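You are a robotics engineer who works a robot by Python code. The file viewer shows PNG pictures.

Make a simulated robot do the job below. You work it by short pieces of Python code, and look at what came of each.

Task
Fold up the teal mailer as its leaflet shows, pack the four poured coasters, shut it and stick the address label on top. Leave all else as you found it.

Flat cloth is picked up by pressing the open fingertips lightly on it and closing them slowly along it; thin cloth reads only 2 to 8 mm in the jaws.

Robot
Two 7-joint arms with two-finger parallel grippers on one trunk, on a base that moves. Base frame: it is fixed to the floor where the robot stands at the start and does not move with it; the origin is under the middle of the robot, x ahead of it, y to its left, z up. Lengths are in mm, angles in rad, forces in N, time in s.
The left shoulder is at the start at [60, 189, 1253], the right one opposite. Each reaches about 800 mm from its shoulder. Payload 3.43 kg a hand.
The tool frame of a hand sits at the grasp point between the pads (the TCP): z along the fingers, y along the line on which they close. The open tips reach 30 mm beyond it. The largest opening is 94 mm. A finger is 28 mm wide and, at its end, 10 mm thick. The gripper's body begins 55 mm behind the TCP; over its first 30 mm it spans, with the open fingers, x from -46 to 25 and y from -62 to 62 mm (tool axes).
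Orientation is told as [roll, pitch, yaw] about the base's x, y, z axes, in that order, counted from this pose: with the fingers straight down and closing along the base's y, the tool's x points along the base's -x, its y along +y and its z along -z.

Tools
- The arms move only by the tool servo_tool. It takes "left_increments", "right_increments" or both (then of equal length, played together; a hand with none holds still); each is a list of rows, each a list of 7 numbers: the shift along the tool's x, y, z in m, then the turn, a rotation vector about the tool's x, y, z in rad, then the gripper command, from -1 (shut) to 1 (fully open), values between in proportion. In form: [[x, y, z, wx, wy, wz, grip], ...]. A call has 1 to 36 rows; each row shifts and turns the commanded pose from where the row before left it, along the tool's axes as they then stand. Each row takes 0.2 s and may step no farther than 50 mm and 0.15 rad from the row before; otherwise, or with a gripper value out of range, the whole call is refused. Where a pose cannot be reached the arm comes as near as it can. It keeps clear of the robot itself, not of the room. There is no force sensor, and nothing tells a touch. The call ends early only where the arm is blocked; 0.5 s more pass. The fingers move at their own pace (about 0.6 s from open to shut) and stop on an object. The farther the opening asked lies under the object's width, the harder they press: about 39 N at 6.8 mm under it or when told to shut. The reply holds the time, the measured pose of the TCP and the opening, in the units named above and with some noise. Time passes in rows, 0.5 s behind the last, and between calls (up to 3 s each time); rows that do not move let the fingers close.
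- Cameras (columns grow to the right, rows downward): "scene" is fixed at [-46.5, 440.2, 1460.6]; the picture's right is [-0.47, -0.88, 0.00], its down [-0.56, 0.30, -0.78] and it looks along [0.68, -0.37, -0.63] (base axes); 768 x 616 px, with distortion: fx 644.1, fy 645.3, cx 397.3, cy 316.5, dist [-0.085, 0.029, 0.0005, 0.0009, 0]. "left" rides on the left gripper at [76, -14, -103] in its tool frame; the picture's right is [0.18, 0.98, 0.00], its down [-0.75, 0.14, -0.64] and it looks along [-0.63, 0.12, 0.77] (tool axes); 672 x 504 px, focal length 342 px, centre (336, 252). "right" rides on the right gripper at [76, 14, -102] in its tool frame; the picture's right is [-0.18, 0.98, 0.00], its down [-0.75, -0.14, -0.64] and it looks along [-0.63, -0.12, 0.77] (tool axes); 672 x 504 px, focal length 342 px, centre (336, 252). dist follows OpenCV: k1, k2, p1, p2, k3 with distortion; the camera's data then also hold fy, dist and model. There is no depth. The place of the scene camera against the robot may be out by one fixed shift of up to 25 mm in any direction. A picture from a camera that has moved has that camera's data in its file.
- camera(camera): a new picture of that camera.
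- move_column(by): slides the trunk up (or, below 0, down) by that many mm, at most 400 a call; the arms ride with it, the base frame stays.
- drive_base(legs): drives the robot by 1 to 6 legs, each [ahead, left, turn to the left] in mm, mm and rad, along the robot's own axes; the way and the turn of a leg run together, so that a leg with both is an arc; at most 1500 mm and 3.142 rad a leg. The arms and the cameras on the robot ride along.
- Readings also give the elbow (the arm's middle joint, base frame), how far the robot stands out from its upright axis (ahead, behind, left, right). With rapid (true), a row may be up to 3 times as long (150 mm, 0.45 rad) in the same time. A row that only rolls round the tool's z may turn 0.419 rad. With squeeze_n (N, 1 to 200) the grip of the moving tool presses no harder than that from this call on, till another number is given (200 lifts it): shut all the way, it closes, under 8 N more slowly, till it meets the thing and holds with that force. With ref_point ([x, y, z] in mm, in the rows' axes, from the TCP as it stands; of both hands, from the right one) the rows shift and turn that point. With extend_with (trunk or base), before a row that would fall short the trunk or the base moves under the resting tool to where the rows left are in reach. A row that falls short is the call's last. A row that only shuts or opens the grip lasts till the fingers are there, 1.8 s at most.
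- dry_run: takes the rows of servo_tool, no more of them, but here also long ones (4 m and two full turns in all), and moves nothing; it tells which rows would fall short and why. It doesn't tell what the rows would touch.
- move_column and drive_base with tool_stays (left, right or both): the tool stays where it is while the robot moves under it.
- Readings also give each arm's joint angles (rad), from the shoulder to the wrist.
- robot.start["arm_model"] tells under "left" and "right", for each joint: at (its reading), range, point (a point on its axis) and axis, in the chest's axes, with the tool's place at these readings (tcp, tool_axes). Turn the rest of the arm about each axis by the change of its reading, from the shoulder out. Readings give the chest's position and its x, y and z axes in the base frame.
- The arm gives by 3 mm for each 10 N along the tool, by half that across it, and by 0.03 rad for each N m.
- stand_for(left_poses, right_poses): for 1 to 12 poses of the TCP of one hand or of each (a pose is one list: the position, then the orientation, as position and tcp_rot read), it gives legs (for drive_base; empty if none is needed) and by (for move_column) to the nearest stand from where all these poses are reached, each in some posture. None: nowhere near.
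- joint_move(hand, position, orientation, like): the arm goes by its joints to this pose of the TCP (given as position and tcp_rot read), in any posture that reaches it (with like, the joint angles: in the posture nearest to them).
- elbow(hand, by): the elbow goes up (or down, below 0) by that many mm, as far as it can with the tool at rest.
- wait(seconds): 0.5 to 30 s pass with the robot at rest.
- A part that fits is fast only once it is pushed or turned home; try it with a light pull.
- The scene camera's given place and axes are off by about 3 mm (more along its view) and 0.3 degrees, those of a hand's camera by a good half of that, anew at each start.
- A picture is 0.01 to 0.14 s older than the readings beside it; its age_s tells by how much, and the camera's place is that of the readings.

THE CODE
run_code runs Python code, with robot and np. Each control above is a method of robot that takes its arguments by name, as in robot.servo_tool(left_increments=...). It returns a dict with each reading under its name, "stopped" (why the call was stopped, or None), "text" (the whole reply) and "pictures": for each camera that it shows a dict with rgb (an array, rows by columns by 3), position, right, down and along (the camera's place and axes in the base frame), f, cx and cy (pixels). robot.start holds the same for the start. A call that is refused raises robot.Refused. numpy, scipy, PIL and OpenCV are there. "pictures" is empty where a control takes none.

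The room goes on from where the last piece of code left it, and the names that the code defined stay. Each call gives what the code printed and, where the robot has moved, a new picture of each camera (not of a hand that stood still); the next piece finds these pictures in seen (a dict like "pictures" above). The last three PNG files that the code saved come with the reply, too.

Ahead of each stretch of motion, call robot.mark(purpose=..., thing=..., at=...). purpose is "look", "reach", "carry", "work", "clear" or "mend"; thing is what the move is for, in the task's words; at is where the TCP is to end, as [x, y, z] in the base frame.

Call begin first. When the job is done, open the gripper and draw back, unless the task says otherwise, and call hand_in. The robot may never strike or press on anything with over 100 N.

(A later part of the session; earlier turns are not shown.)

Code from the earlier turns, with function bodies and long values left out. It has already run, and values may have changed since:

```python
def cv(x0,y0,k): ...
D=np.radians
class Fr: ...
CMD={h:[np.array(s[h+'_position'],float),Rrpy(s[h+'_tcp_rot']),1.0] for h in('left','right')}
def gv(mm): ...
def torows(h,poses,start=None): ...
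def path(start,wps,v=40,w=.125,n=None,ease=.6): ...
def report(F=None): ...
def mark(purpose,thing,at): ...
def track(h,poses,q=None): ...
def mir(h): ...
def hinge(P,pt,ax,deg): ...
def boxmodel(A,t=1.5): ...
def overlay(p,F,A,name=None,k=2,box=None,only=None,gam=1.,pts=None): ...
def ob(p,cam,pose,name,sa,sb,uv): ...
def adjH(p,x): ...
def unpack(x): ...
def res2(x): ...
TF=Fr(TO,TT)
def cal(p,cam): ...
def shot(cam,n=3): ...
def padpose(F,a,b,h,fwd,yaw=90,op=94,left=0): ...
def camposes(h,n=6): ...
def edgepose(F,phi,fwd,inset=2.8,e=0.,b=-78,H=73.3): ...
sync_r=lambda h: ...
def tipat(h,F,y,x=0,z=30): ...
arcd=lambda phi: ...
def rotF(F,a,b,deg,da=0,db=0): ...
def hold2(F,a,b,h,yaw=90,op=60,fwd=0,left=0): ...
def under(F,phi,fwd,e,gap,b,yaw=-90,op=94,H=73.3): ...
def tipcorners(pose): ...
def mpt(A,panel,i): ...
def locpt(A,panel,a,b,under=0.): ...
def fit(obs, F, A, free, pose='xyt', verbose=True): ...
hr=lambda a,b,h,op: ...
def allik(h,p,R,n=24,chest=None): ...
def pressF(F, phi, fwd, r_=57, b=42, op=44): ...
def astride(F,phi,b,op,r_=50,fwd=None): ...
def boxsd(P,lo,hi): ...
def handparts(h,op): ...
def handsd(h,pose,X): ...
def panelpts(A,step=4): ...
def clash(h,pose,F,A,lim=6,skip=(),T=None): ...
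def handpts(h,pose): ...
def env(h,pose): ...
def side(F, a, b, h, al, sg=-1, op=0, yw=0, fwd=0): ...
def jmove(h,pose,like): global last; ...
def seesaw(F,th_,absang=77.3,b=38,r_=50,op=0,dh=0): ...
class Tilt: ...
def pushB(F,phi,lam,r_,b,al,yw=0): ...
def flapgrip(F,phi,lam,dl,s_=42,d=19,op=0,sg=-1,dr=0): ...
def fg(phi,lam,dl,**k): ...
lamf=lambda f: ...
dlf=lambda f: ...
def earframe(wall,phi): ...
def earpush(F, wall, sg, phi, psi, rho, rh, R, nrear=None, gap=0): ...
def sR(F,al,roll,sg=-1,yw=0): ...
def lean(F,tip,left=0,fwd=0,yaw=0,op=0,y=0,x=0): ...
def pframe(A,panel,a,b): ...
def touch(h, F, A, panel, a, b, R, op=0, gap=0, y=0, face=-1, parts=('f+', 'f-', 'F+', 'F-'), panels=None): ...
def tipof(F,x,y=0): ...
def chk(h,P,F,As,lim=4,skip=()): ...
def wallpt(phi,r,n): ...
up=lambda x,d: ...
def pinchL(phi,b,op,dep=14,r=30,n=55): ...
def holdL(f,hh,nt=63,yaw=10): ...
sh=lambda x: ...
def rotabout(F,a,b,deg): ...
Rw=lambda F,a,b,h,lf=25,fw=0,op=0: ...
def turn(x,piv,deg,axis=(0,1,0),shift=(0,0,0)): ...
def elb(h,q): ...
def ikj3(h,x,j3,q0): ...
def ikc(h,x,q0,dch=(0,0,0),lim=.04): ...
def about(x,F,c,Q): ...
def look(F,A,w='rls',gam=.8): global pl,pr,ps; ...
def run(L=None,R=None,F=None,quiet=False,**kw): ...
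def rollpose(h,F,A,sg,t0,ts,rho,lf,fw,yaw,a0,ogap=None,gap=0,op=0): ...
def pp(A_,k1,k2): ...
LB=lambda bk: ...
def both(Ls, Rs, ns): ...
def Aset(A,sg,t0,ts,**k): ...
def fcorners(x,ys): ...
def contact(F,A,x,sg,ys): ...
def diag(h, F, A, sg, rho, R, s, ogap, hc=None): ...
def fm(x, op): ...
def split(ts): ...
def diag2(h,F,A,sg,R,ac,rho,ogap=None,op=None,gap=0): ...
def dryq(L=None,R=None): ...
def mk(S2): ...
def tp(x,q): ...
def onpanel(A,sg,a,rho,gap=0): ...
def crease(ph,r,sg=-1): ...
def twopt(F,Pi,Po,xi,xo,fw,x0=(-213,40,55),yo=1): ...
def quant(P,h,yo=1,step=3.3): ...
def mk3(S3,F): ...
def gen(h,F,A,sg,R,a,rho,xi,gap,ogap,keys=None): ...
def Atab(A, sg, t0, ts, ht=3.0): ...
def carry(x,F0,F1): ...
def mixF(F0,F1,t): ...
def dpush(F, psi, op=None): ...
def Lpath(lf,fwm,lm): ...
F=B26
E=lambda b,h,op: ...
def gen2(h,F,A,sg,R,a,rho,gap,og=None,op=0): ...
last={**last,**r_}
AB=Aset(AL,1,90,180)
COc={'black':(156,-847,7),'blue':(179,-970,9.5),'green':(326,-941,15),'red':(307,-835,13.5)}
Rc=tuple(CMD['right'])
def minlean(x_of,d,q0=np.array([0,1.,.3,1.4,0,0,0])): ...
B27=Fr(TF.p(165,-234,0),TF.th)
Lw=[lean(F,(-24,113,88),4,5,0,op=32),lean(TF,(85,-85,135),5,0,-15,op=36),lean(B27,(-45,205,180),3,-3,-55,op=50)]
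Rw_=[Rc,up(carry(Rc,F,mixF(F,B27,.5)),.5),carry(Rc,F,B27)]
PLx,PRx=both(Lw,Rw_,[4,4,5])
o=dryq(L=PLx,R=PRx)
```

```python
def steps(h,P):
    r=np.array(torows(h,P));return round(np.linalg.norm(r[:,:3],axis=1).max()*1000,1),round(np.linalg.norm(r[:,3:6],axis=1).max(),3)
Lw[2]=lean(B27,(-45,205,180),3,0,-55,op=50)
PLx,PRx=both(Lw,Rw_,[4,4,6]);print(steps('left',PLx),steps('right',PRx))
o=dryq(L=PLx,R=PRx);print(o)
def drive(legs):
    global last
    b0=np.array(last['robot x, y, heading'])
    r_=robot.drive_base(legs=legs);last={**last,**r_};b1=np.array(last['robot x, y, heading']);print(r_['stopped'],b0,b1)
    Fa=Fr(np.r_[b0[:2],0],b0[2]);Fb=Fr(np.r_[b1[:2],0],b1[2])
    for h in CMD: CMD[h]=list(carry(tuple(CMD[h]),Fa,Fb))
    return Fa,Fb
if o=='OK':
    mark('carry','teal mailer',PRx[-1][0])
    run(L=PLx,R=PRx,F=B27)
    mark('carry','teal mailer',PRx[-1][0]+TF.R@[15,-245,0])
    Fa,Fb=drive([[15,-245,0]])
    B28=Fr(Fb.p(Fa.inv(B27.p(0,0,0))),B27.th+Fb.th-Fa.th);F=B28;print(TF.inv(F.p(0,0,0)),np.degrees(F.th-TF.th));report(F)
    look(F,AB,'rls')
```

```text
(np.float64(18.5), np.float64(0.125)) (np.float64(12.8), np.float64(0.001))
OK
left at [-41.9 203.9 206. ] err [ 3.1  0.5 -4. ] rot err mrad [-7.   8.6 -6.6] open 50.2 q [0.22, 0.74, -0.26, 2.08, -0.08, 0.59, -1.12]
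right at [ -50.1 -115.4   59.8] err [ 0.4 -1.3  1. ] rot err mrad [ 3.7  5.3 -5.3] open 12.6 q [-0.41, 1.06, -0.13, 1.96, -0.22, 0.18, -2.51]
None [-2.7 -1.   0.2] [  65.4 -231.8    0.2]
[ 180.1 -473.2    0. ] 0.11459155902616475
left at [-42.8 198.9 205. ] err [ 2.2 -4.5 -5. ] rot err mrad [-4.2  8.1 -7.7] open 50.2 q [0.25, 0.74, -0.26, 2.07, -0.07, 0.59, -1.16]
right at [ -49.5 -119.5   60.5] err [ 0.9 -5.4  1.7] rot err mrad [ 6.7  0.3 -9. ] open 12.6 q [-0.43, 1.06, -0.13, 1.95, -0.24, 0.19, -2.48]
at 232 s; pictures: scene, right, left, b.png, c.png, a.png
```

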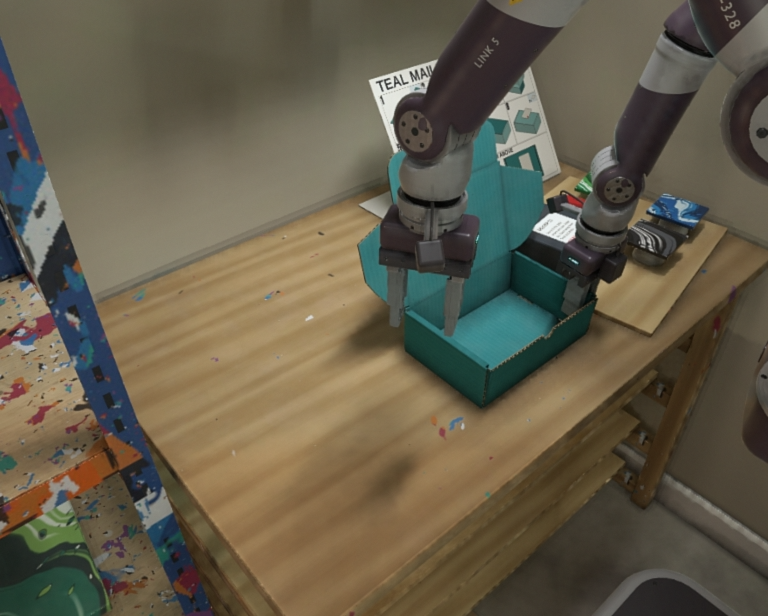

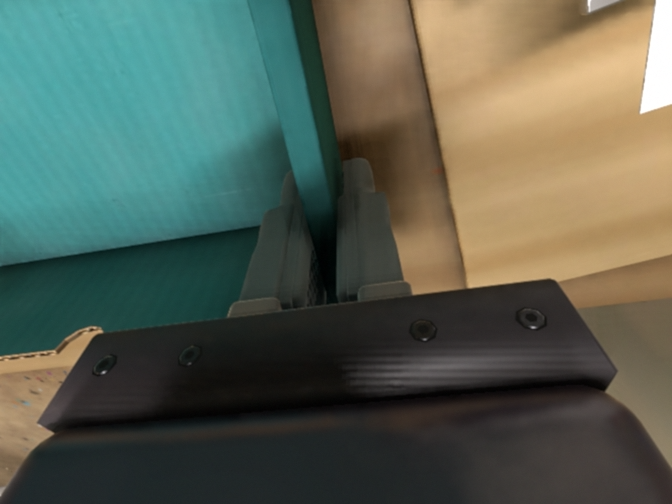

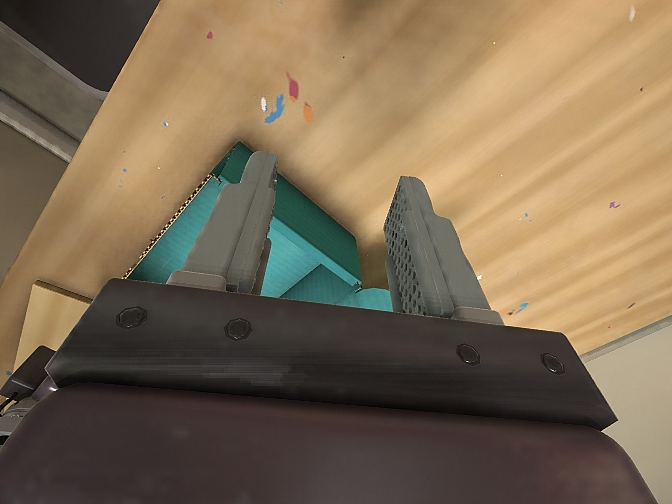

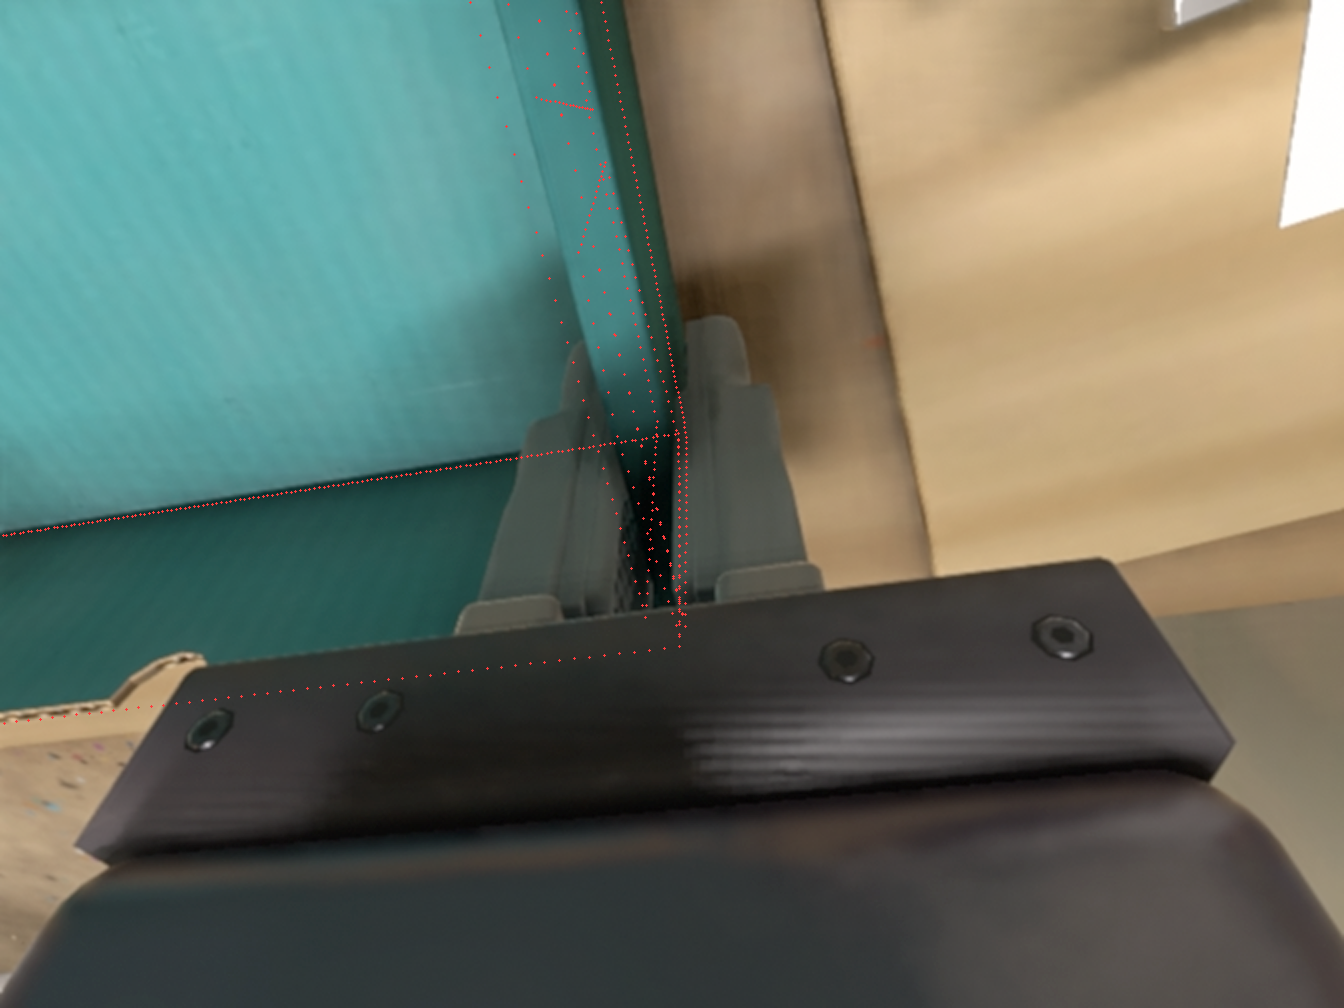

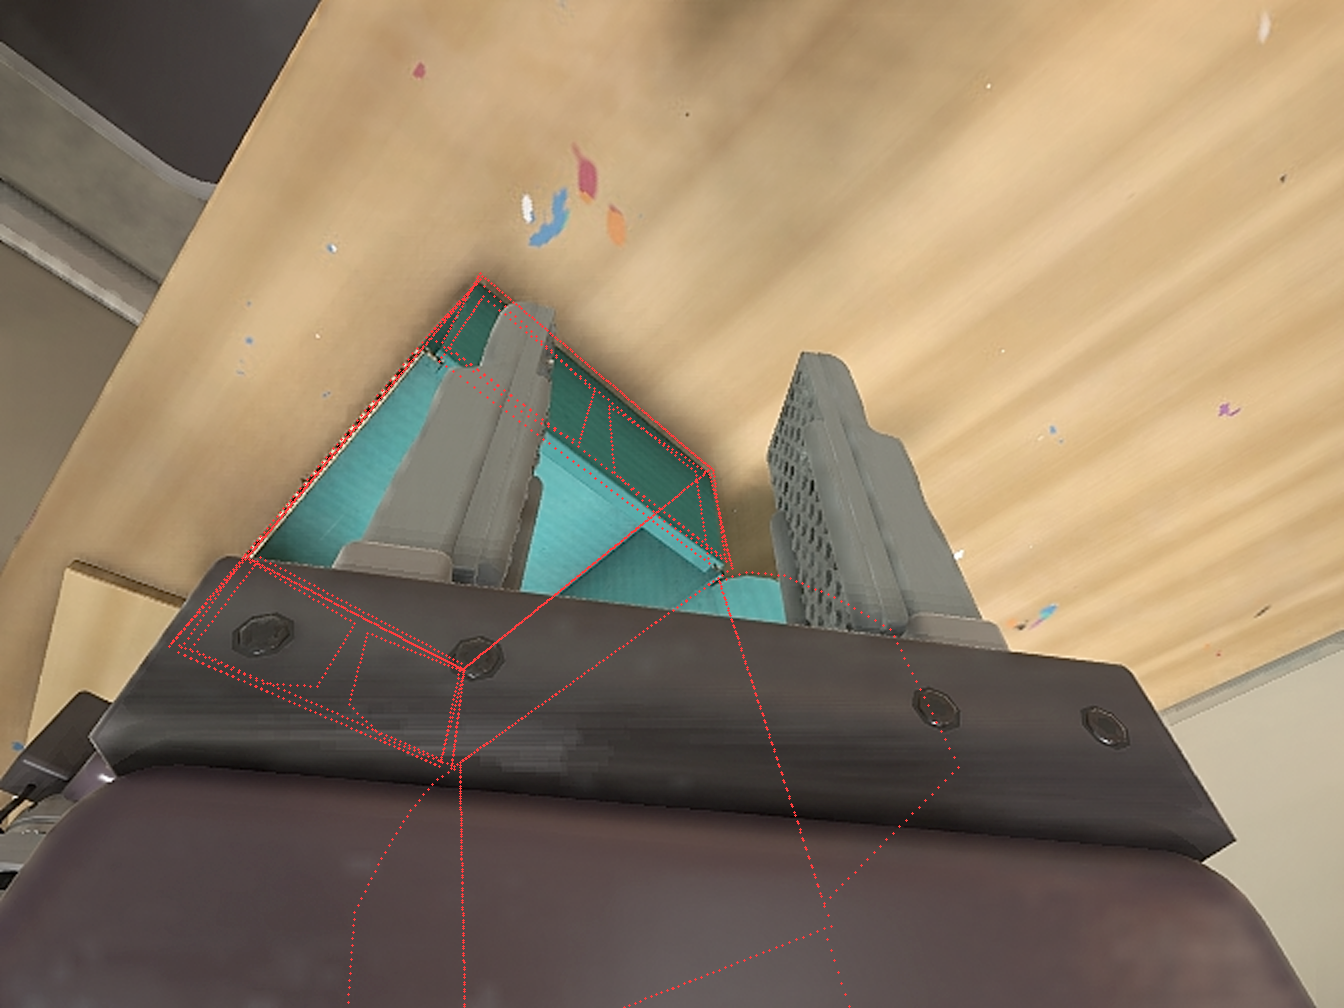

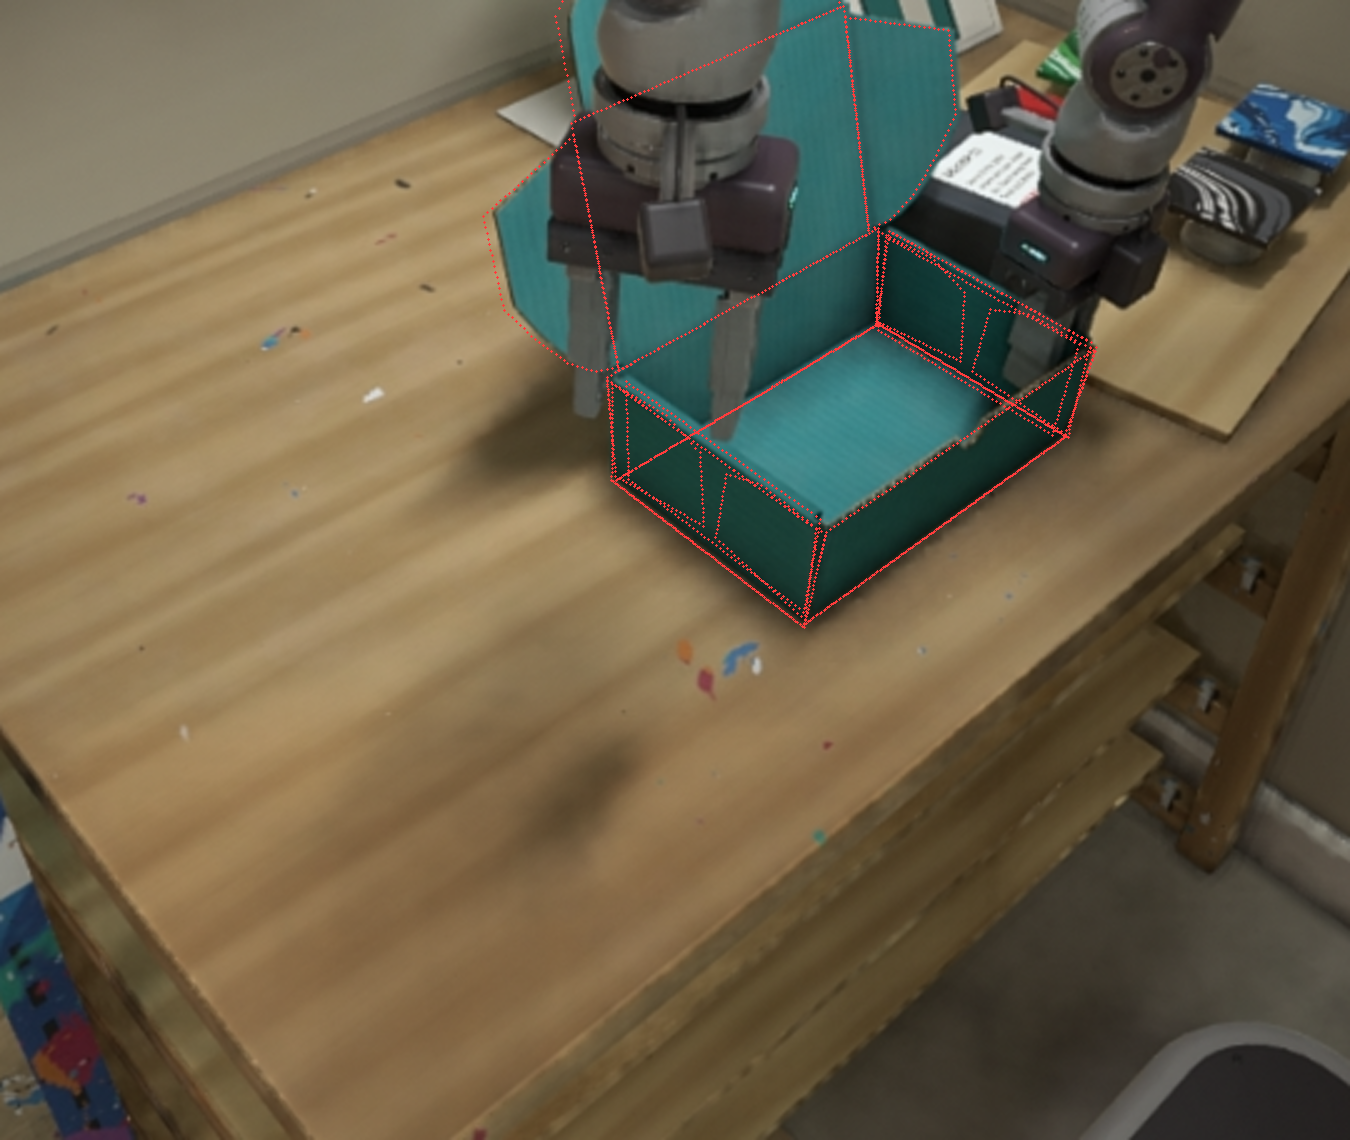

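```python
for h in CMD: CMD[h][0]=CMD[h][0]+TF.R@[0,-4.3,0]
CMD['left'][0]=CMD['left'][0]+TF.R@[1.5,0,-3.5]
B28=Fr(F.p(0,-4.3,0),F.th);F=B28
Rr=tuple(CMD['right']);R1=(Rr[0],Rr[1],gv(30))
Hb=lean(Fr(TF.p(156,-847,0),TF.th+D(7)),(0,0,80),0,0,0,op=94)
Rup=[lean(F,(-47,-114,88),0,4,-190,op=34),lean(TF,(130,-660,118),0,1,-245,op=55),lean(TF,(140,-790,112),0,0,-320,op=85),Hb]
P2=[R1]+path(R1,Rup,v=32,w=.135);P2=quant(P2,'right',yo=0);P2[-1]=Hb
print(len(P2),steps('right',P2),track('right',P2)[::5].round(2))
for x in P2[::3]: print(TF.inv(x[0]).round(0),clash('right',x,F,AB,lim=10),env('right',x))
o=dryq(R=P2);print(o)
if o=='OK':
    mark('reach','black coaster',Hb[0])
    run(R=P2,F=TF);pr=shot('right');ps=shot('scene');overlay(pr,None,None,'a.png',k=2.5,box=(100,0,600,380),gam=.7)
```

```text
25 (np.float64(30.3), np.float64(0.138)) [[-0.4  1.1 -0.1  1.9 -0.2  0.2 -2.5  0. ]
 [-0.4  0.9 -0.2  2.  -0.1  0.4 -2.2  0. ]
 [-0.2  0.8 -0.2  2.1 -0.   0.4 -1.7  0. ]
 [-0.1  0.8 -0.2  2.1 -0.   0.4 -1.2  0. ]
 [ 0.1  0.9 -0.2  2.  -0.   0.4 -0.7  0. ]]
[ 130. -592.   59.] [] (27, 44, 566)
[ 132. -592.  121.] [] (90, 54, 572)
[ 131. -615.  140.] [] (109, 51, 586)
[ 130. -653.  148.] [] (116, 42, 627)
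[ 130. -690.  148.] [] (117, 38, 674)
[ 133. -732.  146.] [] (115, 36, 715)
[ 138. -776.  143.] [] (113, 39, 750)
[ 146. -817.  131.] [] (101, 28, 780)
[ 156. -847.  110.] [] (80, 18, 806)
OK
left at [ 137.  -273.9  204.8] err [ 0.8  0.3 -1.7] rot err mrad [-4.3  8.1 -7.7] open 50.2 q [0.25, 0.74, -0.26, 2.07, -0.07, 0.59, -1.16]
right at [ 153.8 -848.3  111.2] err [-2.2 -1.3  1.2] rot err mrad [ 6.8  1.8 -2.6] open 93.0 q [0.23, 0.91, -0.08, 1.9, -0.01, 0.41, -0.34]
at 239 s; pictures: scene, right, a.png
```

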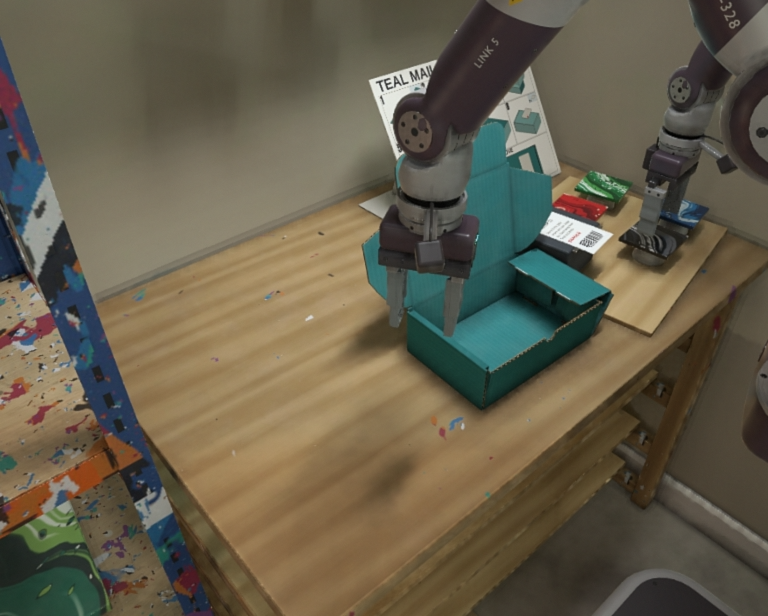

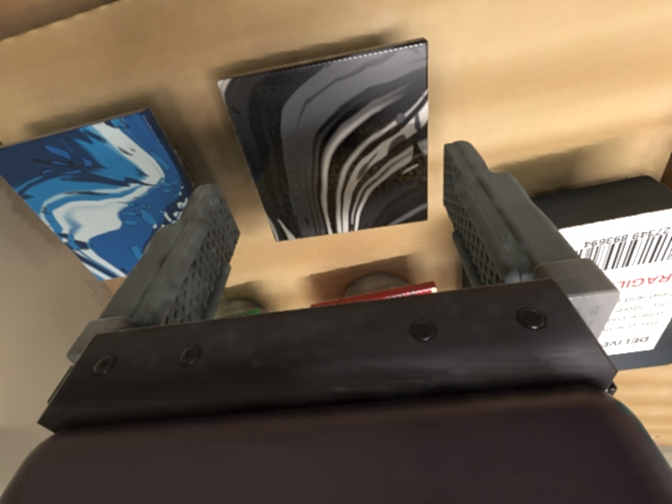

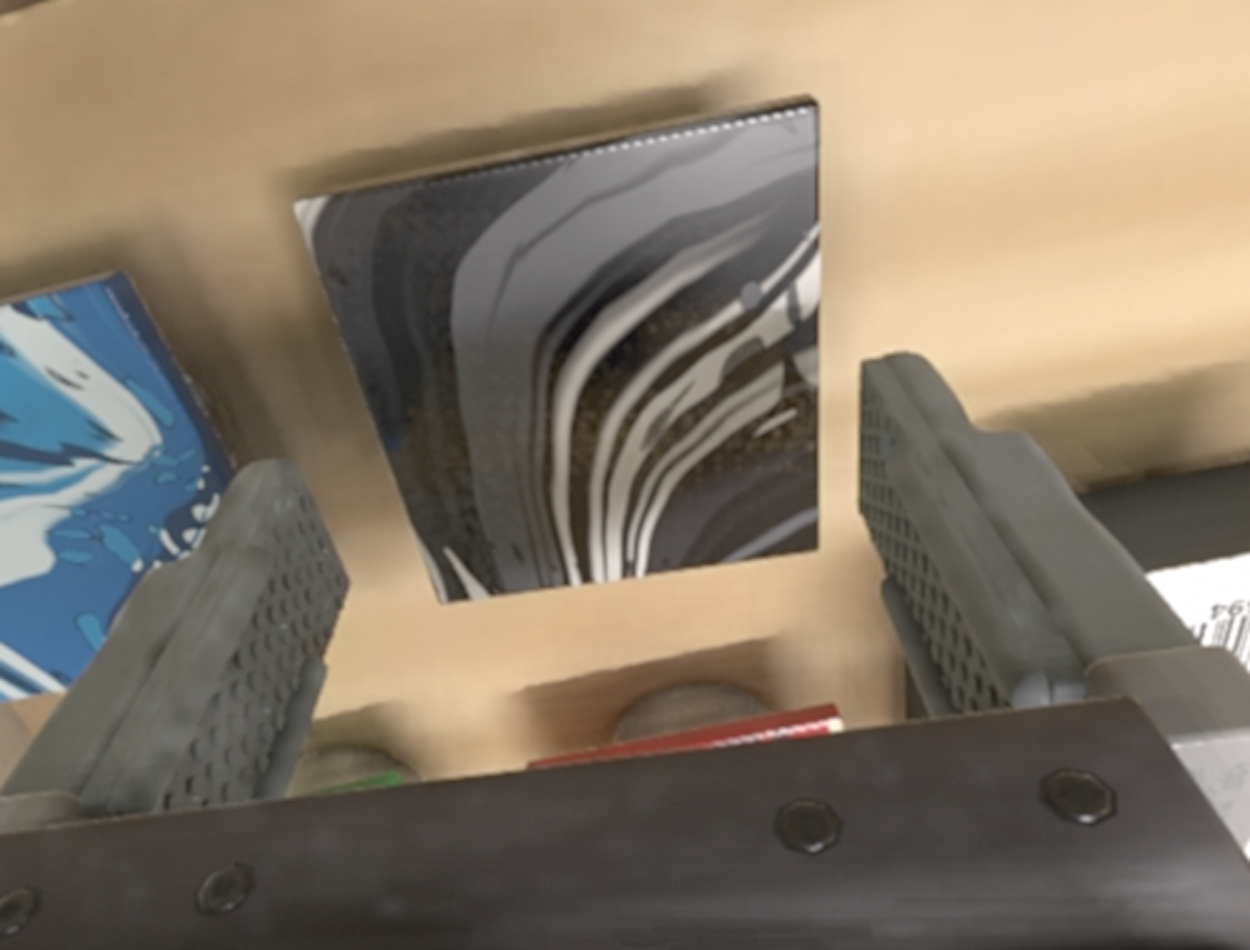

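```python
pr_black=pr;ps_black=ps;pl=shot('left');ps=shot('scene',6)
overlay(ps,None,None,'a.png',k=6,box=(390,220,630,420),gam=.65)
overlay(pl,F,AB,'c.png',k=3,box=(60,80,420,320),gam=.7)
```

```text
at 239 s; pictures: a.png, c.png
```

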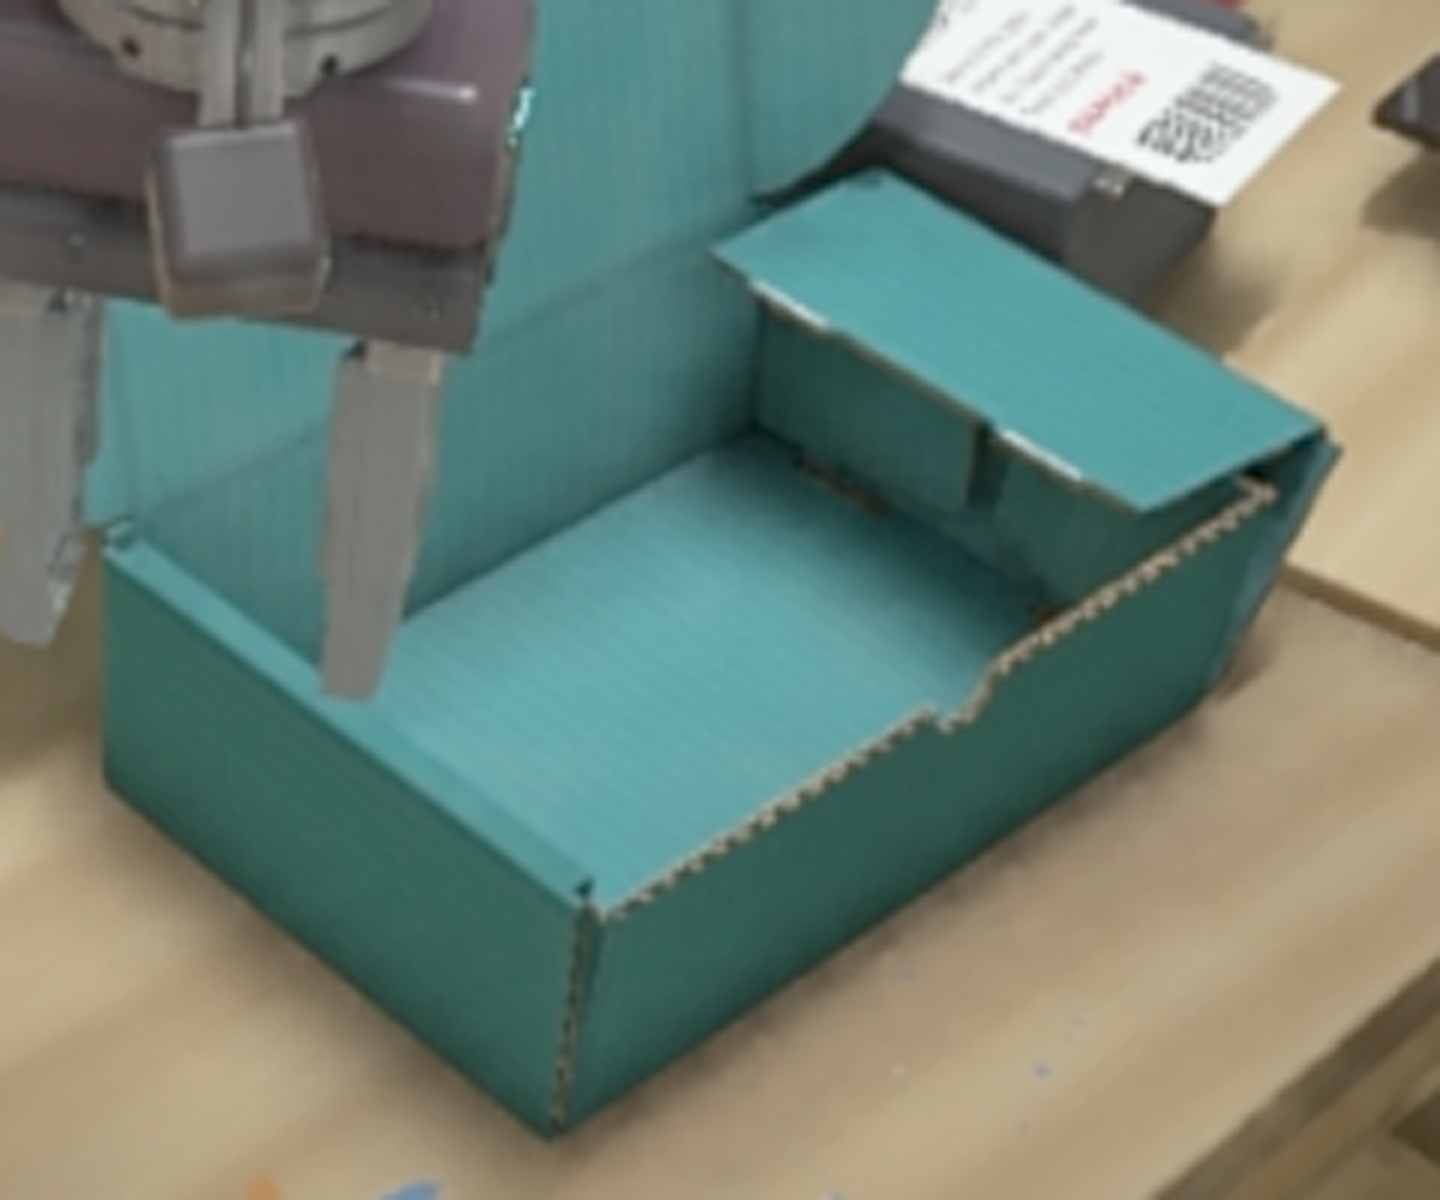

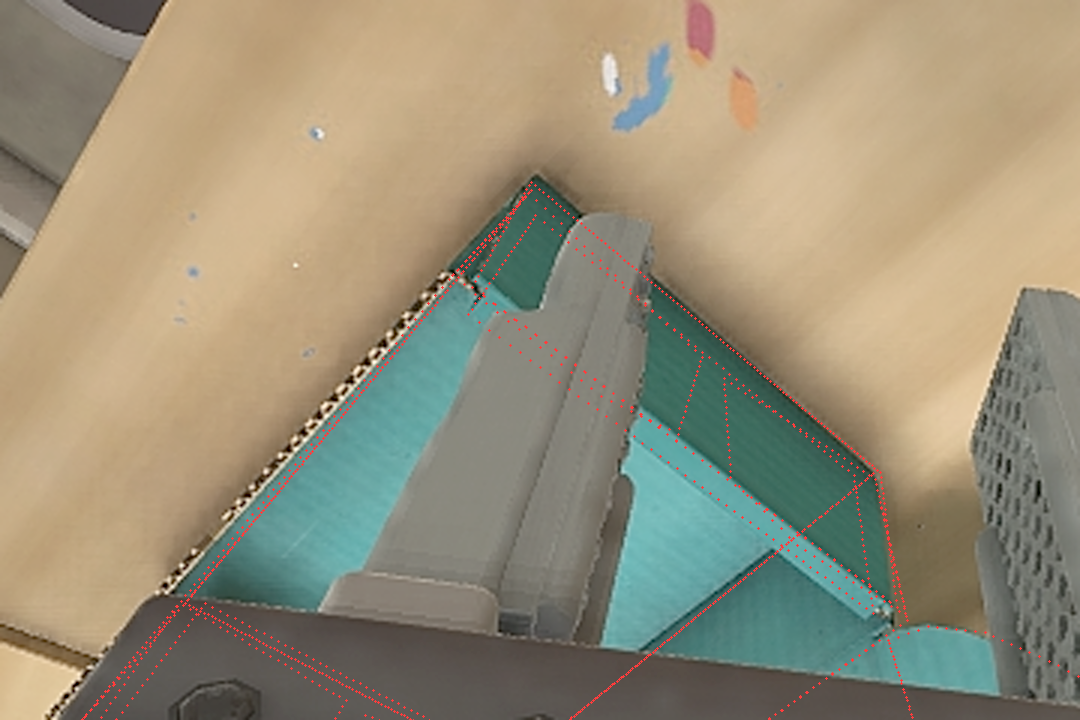

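```python
c3=cv(390,220,6);c4=cv(60,80,3)
obs=[(ps,'outL',77.5,118,c3(106,787)),(ps,'outL',-77.5,118,c3(552,1140)),(ps,'outL',77.5,191,c3(106,556)),(ps,'outL',-77.5,191,c3(580,915)),(ps,'front',-149.5,116,c3(603,912)),(ps,'front',-149.5,-116,c3(1272,490)),(ps,'floor',-76,-118,c3(1210,692)),(ps,'floor',76,-116,c3(755,428)),
(ps,'inR',70.5,-269.5,c3(712,254)),(ps,'inR',-70.5,-269.5,c3(1145,515)),(ps,'inR',-74,-198,c3(1322,425)),(ps,'outR',-77.5,-191,c3(1340,447)),(ps,'inR',74,-198,c3(880,168)),(ps,'beR',80,-188,c3(968,508)),(ps,'floor',53,-111.5,c3(797,463)),(ps,'floor',27,-111.5,c3(885,516)),(ps,'back',149,116,c3(112,528)),
(ps,'dustR',268,-171,(551.5,178)),(ps,'dustL',268,171,(362,246)),(ps,'lid',297,-107,(506,165)),
(pl,'outL',-77.5,118,c4(538,175)),(pl,'outL',77.5,118,c4(878,474)),(pl,'front',-149.5,116,c4(447,274)),(pl,'floor',76,0*1.0+109,c4(878,474))][:-1]
B29,A12=fit(obs,F,{**AB,'outR':75,'rollR':70,'inR':30},['front','back','lid','outR','rollR','inR','beR','dustR','dustL'],pose='xyt');F=B29
print(TF.inv(F.p(0,0,0)),np.degrees(F.th-TF.th))
for k in('beR','feR','inR','rollR','dustR'): print(k,boxmodel(A12)[k].round(0).tolist())
overlay(ps,F,A12,'a.png',k=4,box=(350,110,630,420),gam=.65)
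```

```text
shift [-3.2  0.7 -0. ] rot [ 0.   0.  -1.6] {'front': np.float64(84.8), 'back': np.float64(85.6), 'lid': np.float64(-9.9), 'outR': np.float64(60.3), 'rollR': np.float64(54.4), 'inR': np.float64(61.2), 'beR': np.float64(86.0), 'dustR': np.float64(51.1), 'dustL': np.float64(3.1)} res [-0.1 -0.7  0.4  0.4  0.4 -0.8  0.6 -1.5  0.8  0.4  0.6 -0.9 -1.4  0.8
 -0.2 -0.9 -0.6  0.  -0.2 -0.2  1.3 -0.2  0.6 -0.2 -0.6  0.2  0.4  0.6
  1.4  0.8 -1.2 -0.4 -1.4  2.  -0.2 -0.   0.  -0.   0.4 -2.3 -0.6  0.1
 -0.3  0.2  2.8 -1.1]
[ 176.9 -476.8    0. ] -1.435934864076239
beR [[76.0, -116.0, 5.0], [5.0, -121.0, 12.0], [9.0, -121.0, 63.0], [34.0, -119.0, 74.0], [81.0, -116.0, 73.0]]
feR [[-76.0, -116.0, 5.0], [-5.0, -113.0, 13.0], [-9.0, -113.0, 64.0], [-35.0, -114.0, 74.0], [-82.0, -116.0, 73.0]]
inR [[-74.0, -151.0, 72.0], [-70.0, -80.0, 77.0], [70.0, -80.0, 77.0], [74.0, -151.0, 72.0]]
rollR [[-74.0, -154.0, 66.0], [-74.0, -151.0, 72.0], [74.0, -151.0, 72.0], [74.0, -154.0, 66.0]]
dustR [[82.0, -107.0, 77.0], [72.0, -116.0, 84.0], [62.0, -127.0, 100.0], [55.0, -138.0, 124.0], [49.0, -147.0, 150.0], [63.0, -147.0, 203.0], [116.0, -107.0, 212.0]]
at 239 s; pictures: a.png
```

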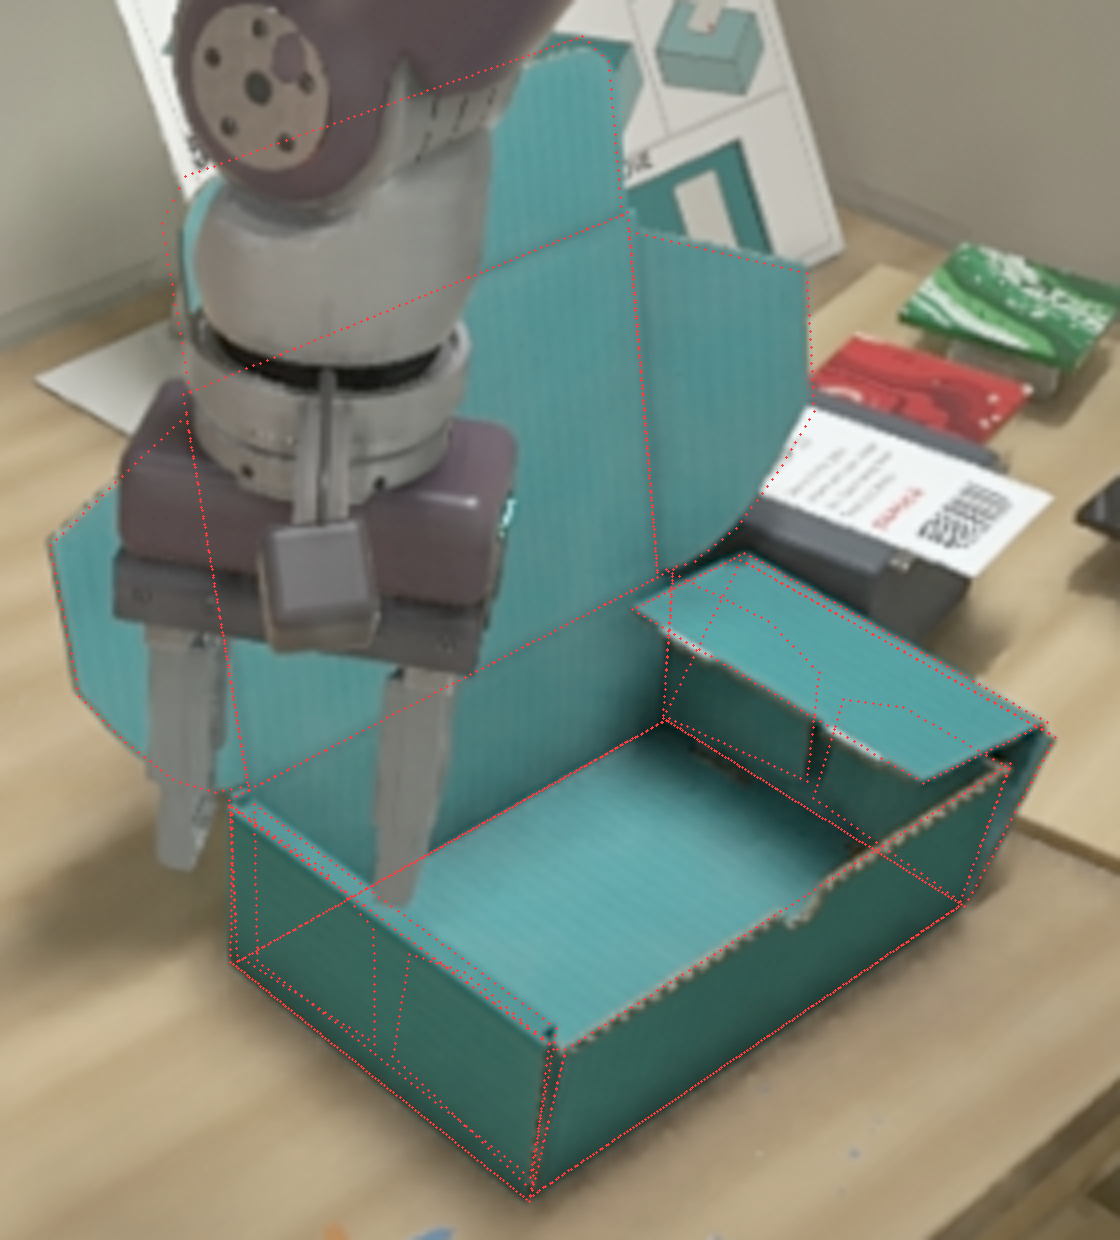

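```python
AR2={**A12,'beR':90,'feR':90}
def outerpose(t0,lf,op,depth,gap,a0=-30,fw=3):
    R=F.rot(0,fw,lf);c=locpt({'outR':t0},'outR',a0,-191);Rl=F.R.T@R
    return (F.p(c-Rl@np.array([0,-(op/2-1.2-gap),30-depth])),R,gv(op))
W0=outerpose(60,25,82,-22,10);W1=outerpose(60,25,82,13,4);W2=outerpose(75,25,78,16,0);W3=outerpose(89,24,72,26,1)
KR=[];ARs=[]
for t0,ts,lf,fw,g,og in[(90,122,15,4,-1.5,0),(90,140,4,5,-1.5,1),(90,153,-6,5,-1.5,2)]:
    A_=Atab(AR2,-1,t0,ts,4.2);KR.append(gen2('right',F,A_,-1,F.rot(0,fw,lf),-30,53,g,og));ARs.append(A_)
Ai=lambda t0,ts:{**AR2,'outR':t0,'rollR':ts*.5,'inR':ts*.5}
chk('right',[W0,W1,W2,W3]+KR,F,[A12,A12,Ai(75,108),Ai(89,112)]+ARs,lim=5)
LABP=TF.p(np.array([[u,w,79] for u,w in[(169.7,-676.4),(174,-696),(177,-715),(180,-735),(183.9,-753.6),(198,-671),(226,-666)]]))
Ra=[lean(TF,(148,-790,118),0,0,5,op=90),lean(TF,(146,-680,122),14,1,0,op=84),W0,W1]
PR1=path(tuple(CMD['right']),Ra,v=34)
print('label',[round(min(d.min() for d in handsd('right',x,LABP).values())) for x in PR1+[W2,W3]])
LP=lambda h:lean(F,(0,111,h),12,0,-90,op=70)
La=[lean(F,(-12,135,115),9,0,-82,op=66),LP(86),LP(75.5-7)]
PL1=path(tuple(CMD['left']),La,n=len(PR1));chk('left',La,F,A12,lim=8)
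print(len(PR1),steps('left',PL1),steps('right',PR1),track('left',PL1)[-1].round(2),track('right',PR1+[W2,W3]+KR)[[5,-6,-1]].round(2))
print(dryq(L=PL1,R=PR1+[W2,W3]+KR))
```

```text
[ -31. -137.   98.] op 82 [] (75, 10, 599)
[ -29. -117.   69.] op 82 [] (46, 11, 579)
[-29. -96.  74.] op 78 [('f-', 'outR', -1), ('f-', 'rollR', 1)] (53, 33, 560)
[-29. -78.  65.] op 72 [('f-', 'feR', -4), ('f-', 'outR', -4), ('F-', 'outR', 5), ('f-', 'rollR', 2), ('F-', 'rollR', 5)] (46, 46, 545)
[-30. -93.  39.] op 55 [('f-', 'feR', 4), ('f-', 'outR', 2), ('f+', 'inR', 0)] (28, 37, 566)
[-30. -99.  32.] op 43 [('f-', 'feR', 5), ('f-', 'outR', 3), ('F-', 'outR', 5), ('f+', 'inR', 0)] (28, 48, 556)
[ -30. -107.   29.] op 38 [('F-', 'outR', 4), ('F-', 'rollR', 4), ('f+', 'inR', 0)] (24, 48, 542)
label [36, 38, 45, 48, 42, 37, 26, 20, 21, 21, 41, 56]
[-12. 135. 115.] op 66 [] (111, 259, 299)
[ -0. 111.  86.] op 70 [] (83, 217, 320)
[ -0. 111.  69.] op 70 [('f-', 'feL', -4), ('f+', 'beL', -3), ('f+', 'outL', -4), ('f-', 'outL', -4), ('f+', 'rollL', -4), ('f-', 'rollL', -4), ('f+', 'inL', -4), ('f-', 'inL', -4)] (65, 212, 320)
10 (np.float64(25.4), np.float64(0.085)) (np.float64(33.8), np.float64(0.096)) [-0.1  1.1 -0.2  1.8 -0.4  0.5 -1.1  0. ] [[-0.   0.8 -0.1  2.   0.5  0.5 -0.4  0. ]
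 [-0.2  0.9  0.1  1.9  1.2  0.4 -1.   0. ]
 [-0.5  1.1 -0.   1.8 -0.4  0.4  0.9  0. ]]
OK
at 239 s; pictures: scene
```

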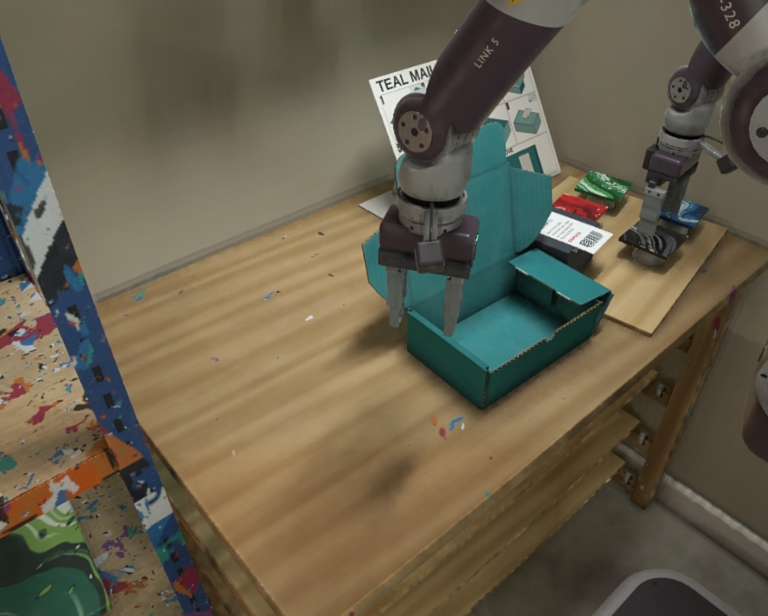

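```python
import inspect
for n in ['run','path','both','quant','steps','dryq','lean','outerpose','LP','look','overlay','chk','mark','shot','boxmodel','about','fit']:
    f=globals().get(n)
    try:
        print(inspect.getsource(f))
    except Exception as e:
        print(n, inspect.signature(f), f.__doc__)
print(A12)
print(AB)
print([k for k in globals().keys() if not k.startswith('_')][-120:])
```

```text
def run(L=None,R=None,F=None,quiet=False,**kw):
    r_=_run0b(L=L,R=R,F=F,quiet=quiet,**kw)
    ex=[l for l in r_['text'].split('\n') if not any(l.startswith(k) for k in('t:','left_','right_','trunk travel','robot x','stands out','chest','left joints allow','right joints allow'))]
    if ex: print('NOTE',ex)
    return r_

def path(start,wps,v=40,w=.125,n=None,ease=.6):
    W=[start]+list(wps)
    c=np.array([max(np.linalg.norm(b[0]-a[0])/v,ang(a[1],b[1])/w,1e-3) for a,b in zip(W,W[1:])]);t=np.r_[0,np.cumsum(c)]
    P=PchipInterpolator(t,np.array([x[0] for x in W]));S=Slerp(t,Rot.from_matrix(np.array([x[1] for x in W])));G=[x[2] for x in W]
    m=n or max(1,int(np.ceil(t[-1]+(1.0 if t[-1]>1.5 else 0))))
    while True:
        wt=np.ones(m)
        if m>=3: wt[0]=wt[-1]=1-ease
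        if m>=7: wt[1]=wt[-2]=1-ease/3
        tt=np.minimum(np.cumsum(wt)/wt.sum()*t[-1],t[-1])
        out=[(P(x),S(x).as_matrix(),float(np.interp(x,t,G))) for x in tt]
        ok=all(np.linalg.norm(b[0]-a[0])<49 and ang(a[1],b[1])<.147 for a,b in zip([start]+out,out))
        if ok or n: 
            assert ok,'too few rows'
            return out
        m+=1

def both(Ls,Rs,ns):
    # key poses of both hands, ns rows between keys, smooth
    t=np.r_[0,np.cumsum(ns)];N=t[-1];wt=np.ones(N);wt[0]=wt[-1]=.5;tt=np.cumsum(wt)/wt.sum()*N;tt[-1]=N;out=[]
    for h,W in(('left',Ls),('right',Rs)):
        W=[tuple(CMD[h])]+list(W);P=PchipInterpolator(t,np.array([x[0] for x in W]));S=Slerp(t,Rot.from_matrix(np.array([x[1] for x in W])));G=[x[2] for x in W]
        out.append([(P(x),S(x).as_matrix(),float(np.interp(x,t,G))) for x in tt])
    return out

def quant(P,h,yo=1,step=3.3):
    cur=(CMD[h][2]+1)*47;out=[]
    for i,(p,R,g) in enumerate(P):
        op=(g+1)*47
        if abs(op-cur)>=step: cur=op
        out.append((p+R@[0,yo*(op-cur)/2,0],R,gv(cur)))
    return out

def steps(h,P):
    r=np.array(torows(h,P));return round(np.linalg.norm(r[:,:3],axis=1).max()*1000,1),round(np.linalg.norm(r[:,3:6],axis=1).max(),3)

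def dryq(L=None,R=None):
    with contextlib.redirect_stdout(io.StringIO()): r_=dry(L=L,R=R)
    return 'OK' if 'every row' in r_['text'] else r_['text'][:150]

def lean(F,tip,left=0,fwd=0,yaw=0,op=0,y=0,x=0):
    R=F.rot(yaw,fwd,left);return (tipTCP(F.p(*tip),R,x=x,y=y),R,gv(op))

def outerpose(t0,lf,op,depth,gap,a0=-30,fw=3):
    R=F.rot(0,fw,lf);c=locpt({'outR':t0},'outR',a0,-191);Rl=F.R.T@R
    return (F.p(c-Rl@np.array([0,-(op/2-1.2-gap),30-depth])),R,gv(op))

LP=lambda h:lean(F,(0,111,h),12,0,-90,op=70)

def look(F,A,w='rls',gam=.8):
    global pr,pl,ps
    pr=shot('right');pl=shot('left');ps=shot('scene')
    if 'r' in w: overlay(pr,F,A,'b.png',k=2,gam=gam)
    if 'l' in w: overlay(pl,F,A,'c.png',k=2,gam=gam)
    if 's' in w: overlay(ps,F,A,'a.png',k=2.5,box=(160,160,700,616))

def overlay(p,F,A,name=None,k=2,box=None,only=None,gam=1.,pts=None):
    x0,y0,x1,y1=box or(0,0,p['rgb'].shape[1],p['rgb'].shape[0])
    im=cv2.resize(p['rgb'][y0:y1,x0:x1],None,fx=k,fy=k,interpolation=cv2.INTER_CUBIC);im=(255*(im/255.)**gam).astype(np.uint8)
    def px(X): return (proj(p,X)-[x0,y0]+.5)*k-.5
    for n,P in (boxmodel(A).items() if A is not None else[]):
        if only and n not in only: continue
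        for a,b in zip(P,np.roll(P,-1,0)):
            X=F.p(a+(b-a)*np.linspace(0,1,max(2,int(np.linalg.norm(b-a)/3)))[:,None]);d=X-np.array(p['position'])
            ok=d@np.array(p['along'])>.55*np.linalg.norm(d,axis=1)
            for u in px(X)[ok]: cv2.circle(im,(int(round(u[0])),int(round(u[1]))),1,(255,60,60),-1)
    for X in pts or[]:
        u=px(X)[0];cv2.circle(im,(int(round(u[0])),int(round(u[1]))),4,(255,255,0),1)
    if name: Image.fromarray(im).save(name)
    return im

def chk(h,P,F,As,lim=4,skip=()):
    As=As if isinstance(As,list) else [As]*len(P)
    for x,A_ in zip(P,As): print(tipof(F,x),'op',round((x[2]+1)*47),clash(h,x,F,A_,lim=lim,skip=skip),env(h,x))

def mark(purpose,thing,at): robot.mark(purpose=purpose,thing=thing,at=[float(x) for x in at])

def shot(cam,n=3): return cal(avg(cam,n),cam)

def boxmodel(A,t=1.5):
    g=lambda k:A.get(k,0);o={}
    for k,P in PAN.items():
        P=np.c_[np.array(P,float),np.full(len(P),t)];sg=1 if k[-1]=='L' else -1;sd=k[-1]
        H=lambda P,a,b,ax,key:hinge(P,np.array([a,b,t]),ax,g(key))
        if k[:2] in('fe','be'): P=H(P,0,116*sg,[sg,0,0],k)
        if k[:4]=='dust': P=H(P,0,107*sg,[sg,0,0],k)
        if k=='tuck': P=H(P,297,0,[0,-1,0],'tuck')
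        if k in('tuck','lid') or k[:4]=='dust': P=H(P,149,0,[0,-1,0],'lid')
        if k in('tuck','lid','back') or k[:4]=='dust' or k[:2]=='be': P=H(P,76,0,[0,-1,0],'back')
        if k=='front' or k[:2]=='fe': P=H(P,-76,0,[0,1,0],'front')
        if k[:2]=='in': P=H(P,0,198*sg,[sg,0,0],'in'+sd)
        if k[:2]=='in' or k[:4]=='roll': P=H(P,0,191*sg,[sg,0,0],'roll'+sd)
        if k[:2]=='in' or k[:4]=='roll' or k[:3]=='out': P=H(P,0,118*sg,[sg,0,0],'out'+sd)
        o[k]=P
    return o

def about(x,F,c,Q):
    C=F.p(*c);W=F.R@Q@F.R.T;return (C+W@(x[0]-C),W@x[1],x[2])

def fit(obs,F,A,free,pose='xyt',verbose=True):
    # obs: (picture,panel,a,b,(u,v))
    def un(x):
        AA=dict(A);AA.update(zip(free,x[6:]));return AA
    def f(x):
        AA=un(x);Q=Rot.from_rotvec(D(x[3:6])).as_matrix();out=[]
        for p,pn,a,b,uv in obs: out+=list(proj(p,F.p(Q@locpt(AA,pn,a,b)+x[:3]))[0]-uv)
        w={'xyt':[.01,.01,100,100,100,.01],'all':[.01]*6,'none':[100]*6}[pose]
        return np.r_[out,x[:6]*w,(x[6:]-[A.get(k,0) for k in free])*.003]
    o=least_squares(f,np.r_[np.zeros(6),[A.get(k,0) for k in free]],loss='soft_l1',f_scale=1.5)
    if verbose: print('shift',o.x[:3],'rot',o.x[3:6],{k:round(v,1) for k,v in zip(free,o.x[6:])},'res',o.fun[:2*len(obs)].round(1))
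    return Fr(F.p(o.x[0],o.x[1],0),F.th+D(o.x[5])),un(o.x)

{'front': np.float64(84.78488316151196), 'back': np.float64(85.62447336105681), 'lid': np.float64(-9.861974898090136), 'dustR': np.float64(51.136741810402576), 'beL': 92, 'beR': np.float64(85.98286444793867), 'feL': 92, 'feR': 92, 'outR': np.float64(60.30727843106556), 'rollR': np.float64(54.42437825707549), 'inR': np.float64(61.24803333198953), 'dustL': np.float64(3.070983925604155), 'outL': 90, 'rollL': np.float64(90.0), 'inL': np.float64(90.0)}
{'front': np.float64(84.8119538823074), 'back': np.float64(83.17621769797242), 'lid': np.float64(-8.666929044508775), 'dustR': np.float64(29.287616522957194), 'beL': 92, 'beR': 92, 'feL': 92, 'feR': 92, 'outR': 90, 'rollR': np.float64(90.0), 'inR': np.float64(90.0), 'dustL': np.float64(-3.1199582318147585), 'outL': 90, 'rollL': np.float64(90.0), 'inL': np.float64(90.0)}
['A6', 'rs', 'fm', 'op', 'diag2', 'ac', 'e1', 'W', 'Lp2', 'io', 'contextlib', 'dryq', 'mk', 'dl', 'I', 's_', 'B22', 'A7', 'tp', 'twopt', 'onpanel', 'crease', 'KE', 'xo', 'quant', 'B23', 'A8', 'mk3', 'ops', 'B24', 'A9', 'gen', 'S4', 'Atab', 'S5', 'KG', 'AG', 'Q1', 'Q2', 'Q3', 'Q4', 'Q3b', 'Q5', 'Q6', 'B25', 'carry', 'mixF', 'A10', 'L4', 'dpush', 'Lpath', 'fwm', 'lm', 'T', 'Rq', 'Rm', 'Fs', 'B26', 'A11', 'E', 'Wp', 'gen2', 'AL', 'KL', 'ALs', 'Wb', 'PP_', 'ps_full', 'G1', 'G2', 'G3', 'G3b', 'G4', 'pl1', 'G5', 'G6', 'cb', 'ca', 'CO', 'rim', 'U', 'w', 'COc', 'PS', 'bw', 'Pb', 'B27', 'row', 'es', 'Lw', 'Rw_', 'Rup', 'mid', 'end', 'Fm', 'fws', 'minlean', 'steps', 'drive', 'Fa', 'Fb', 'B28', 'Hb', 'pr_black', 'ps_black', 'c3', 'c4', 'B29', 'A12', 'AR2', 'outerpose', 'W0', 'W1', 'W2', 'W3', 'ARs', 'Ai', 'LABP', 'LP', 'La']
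at 239 s; pictures: none, as the robot has not moved
```

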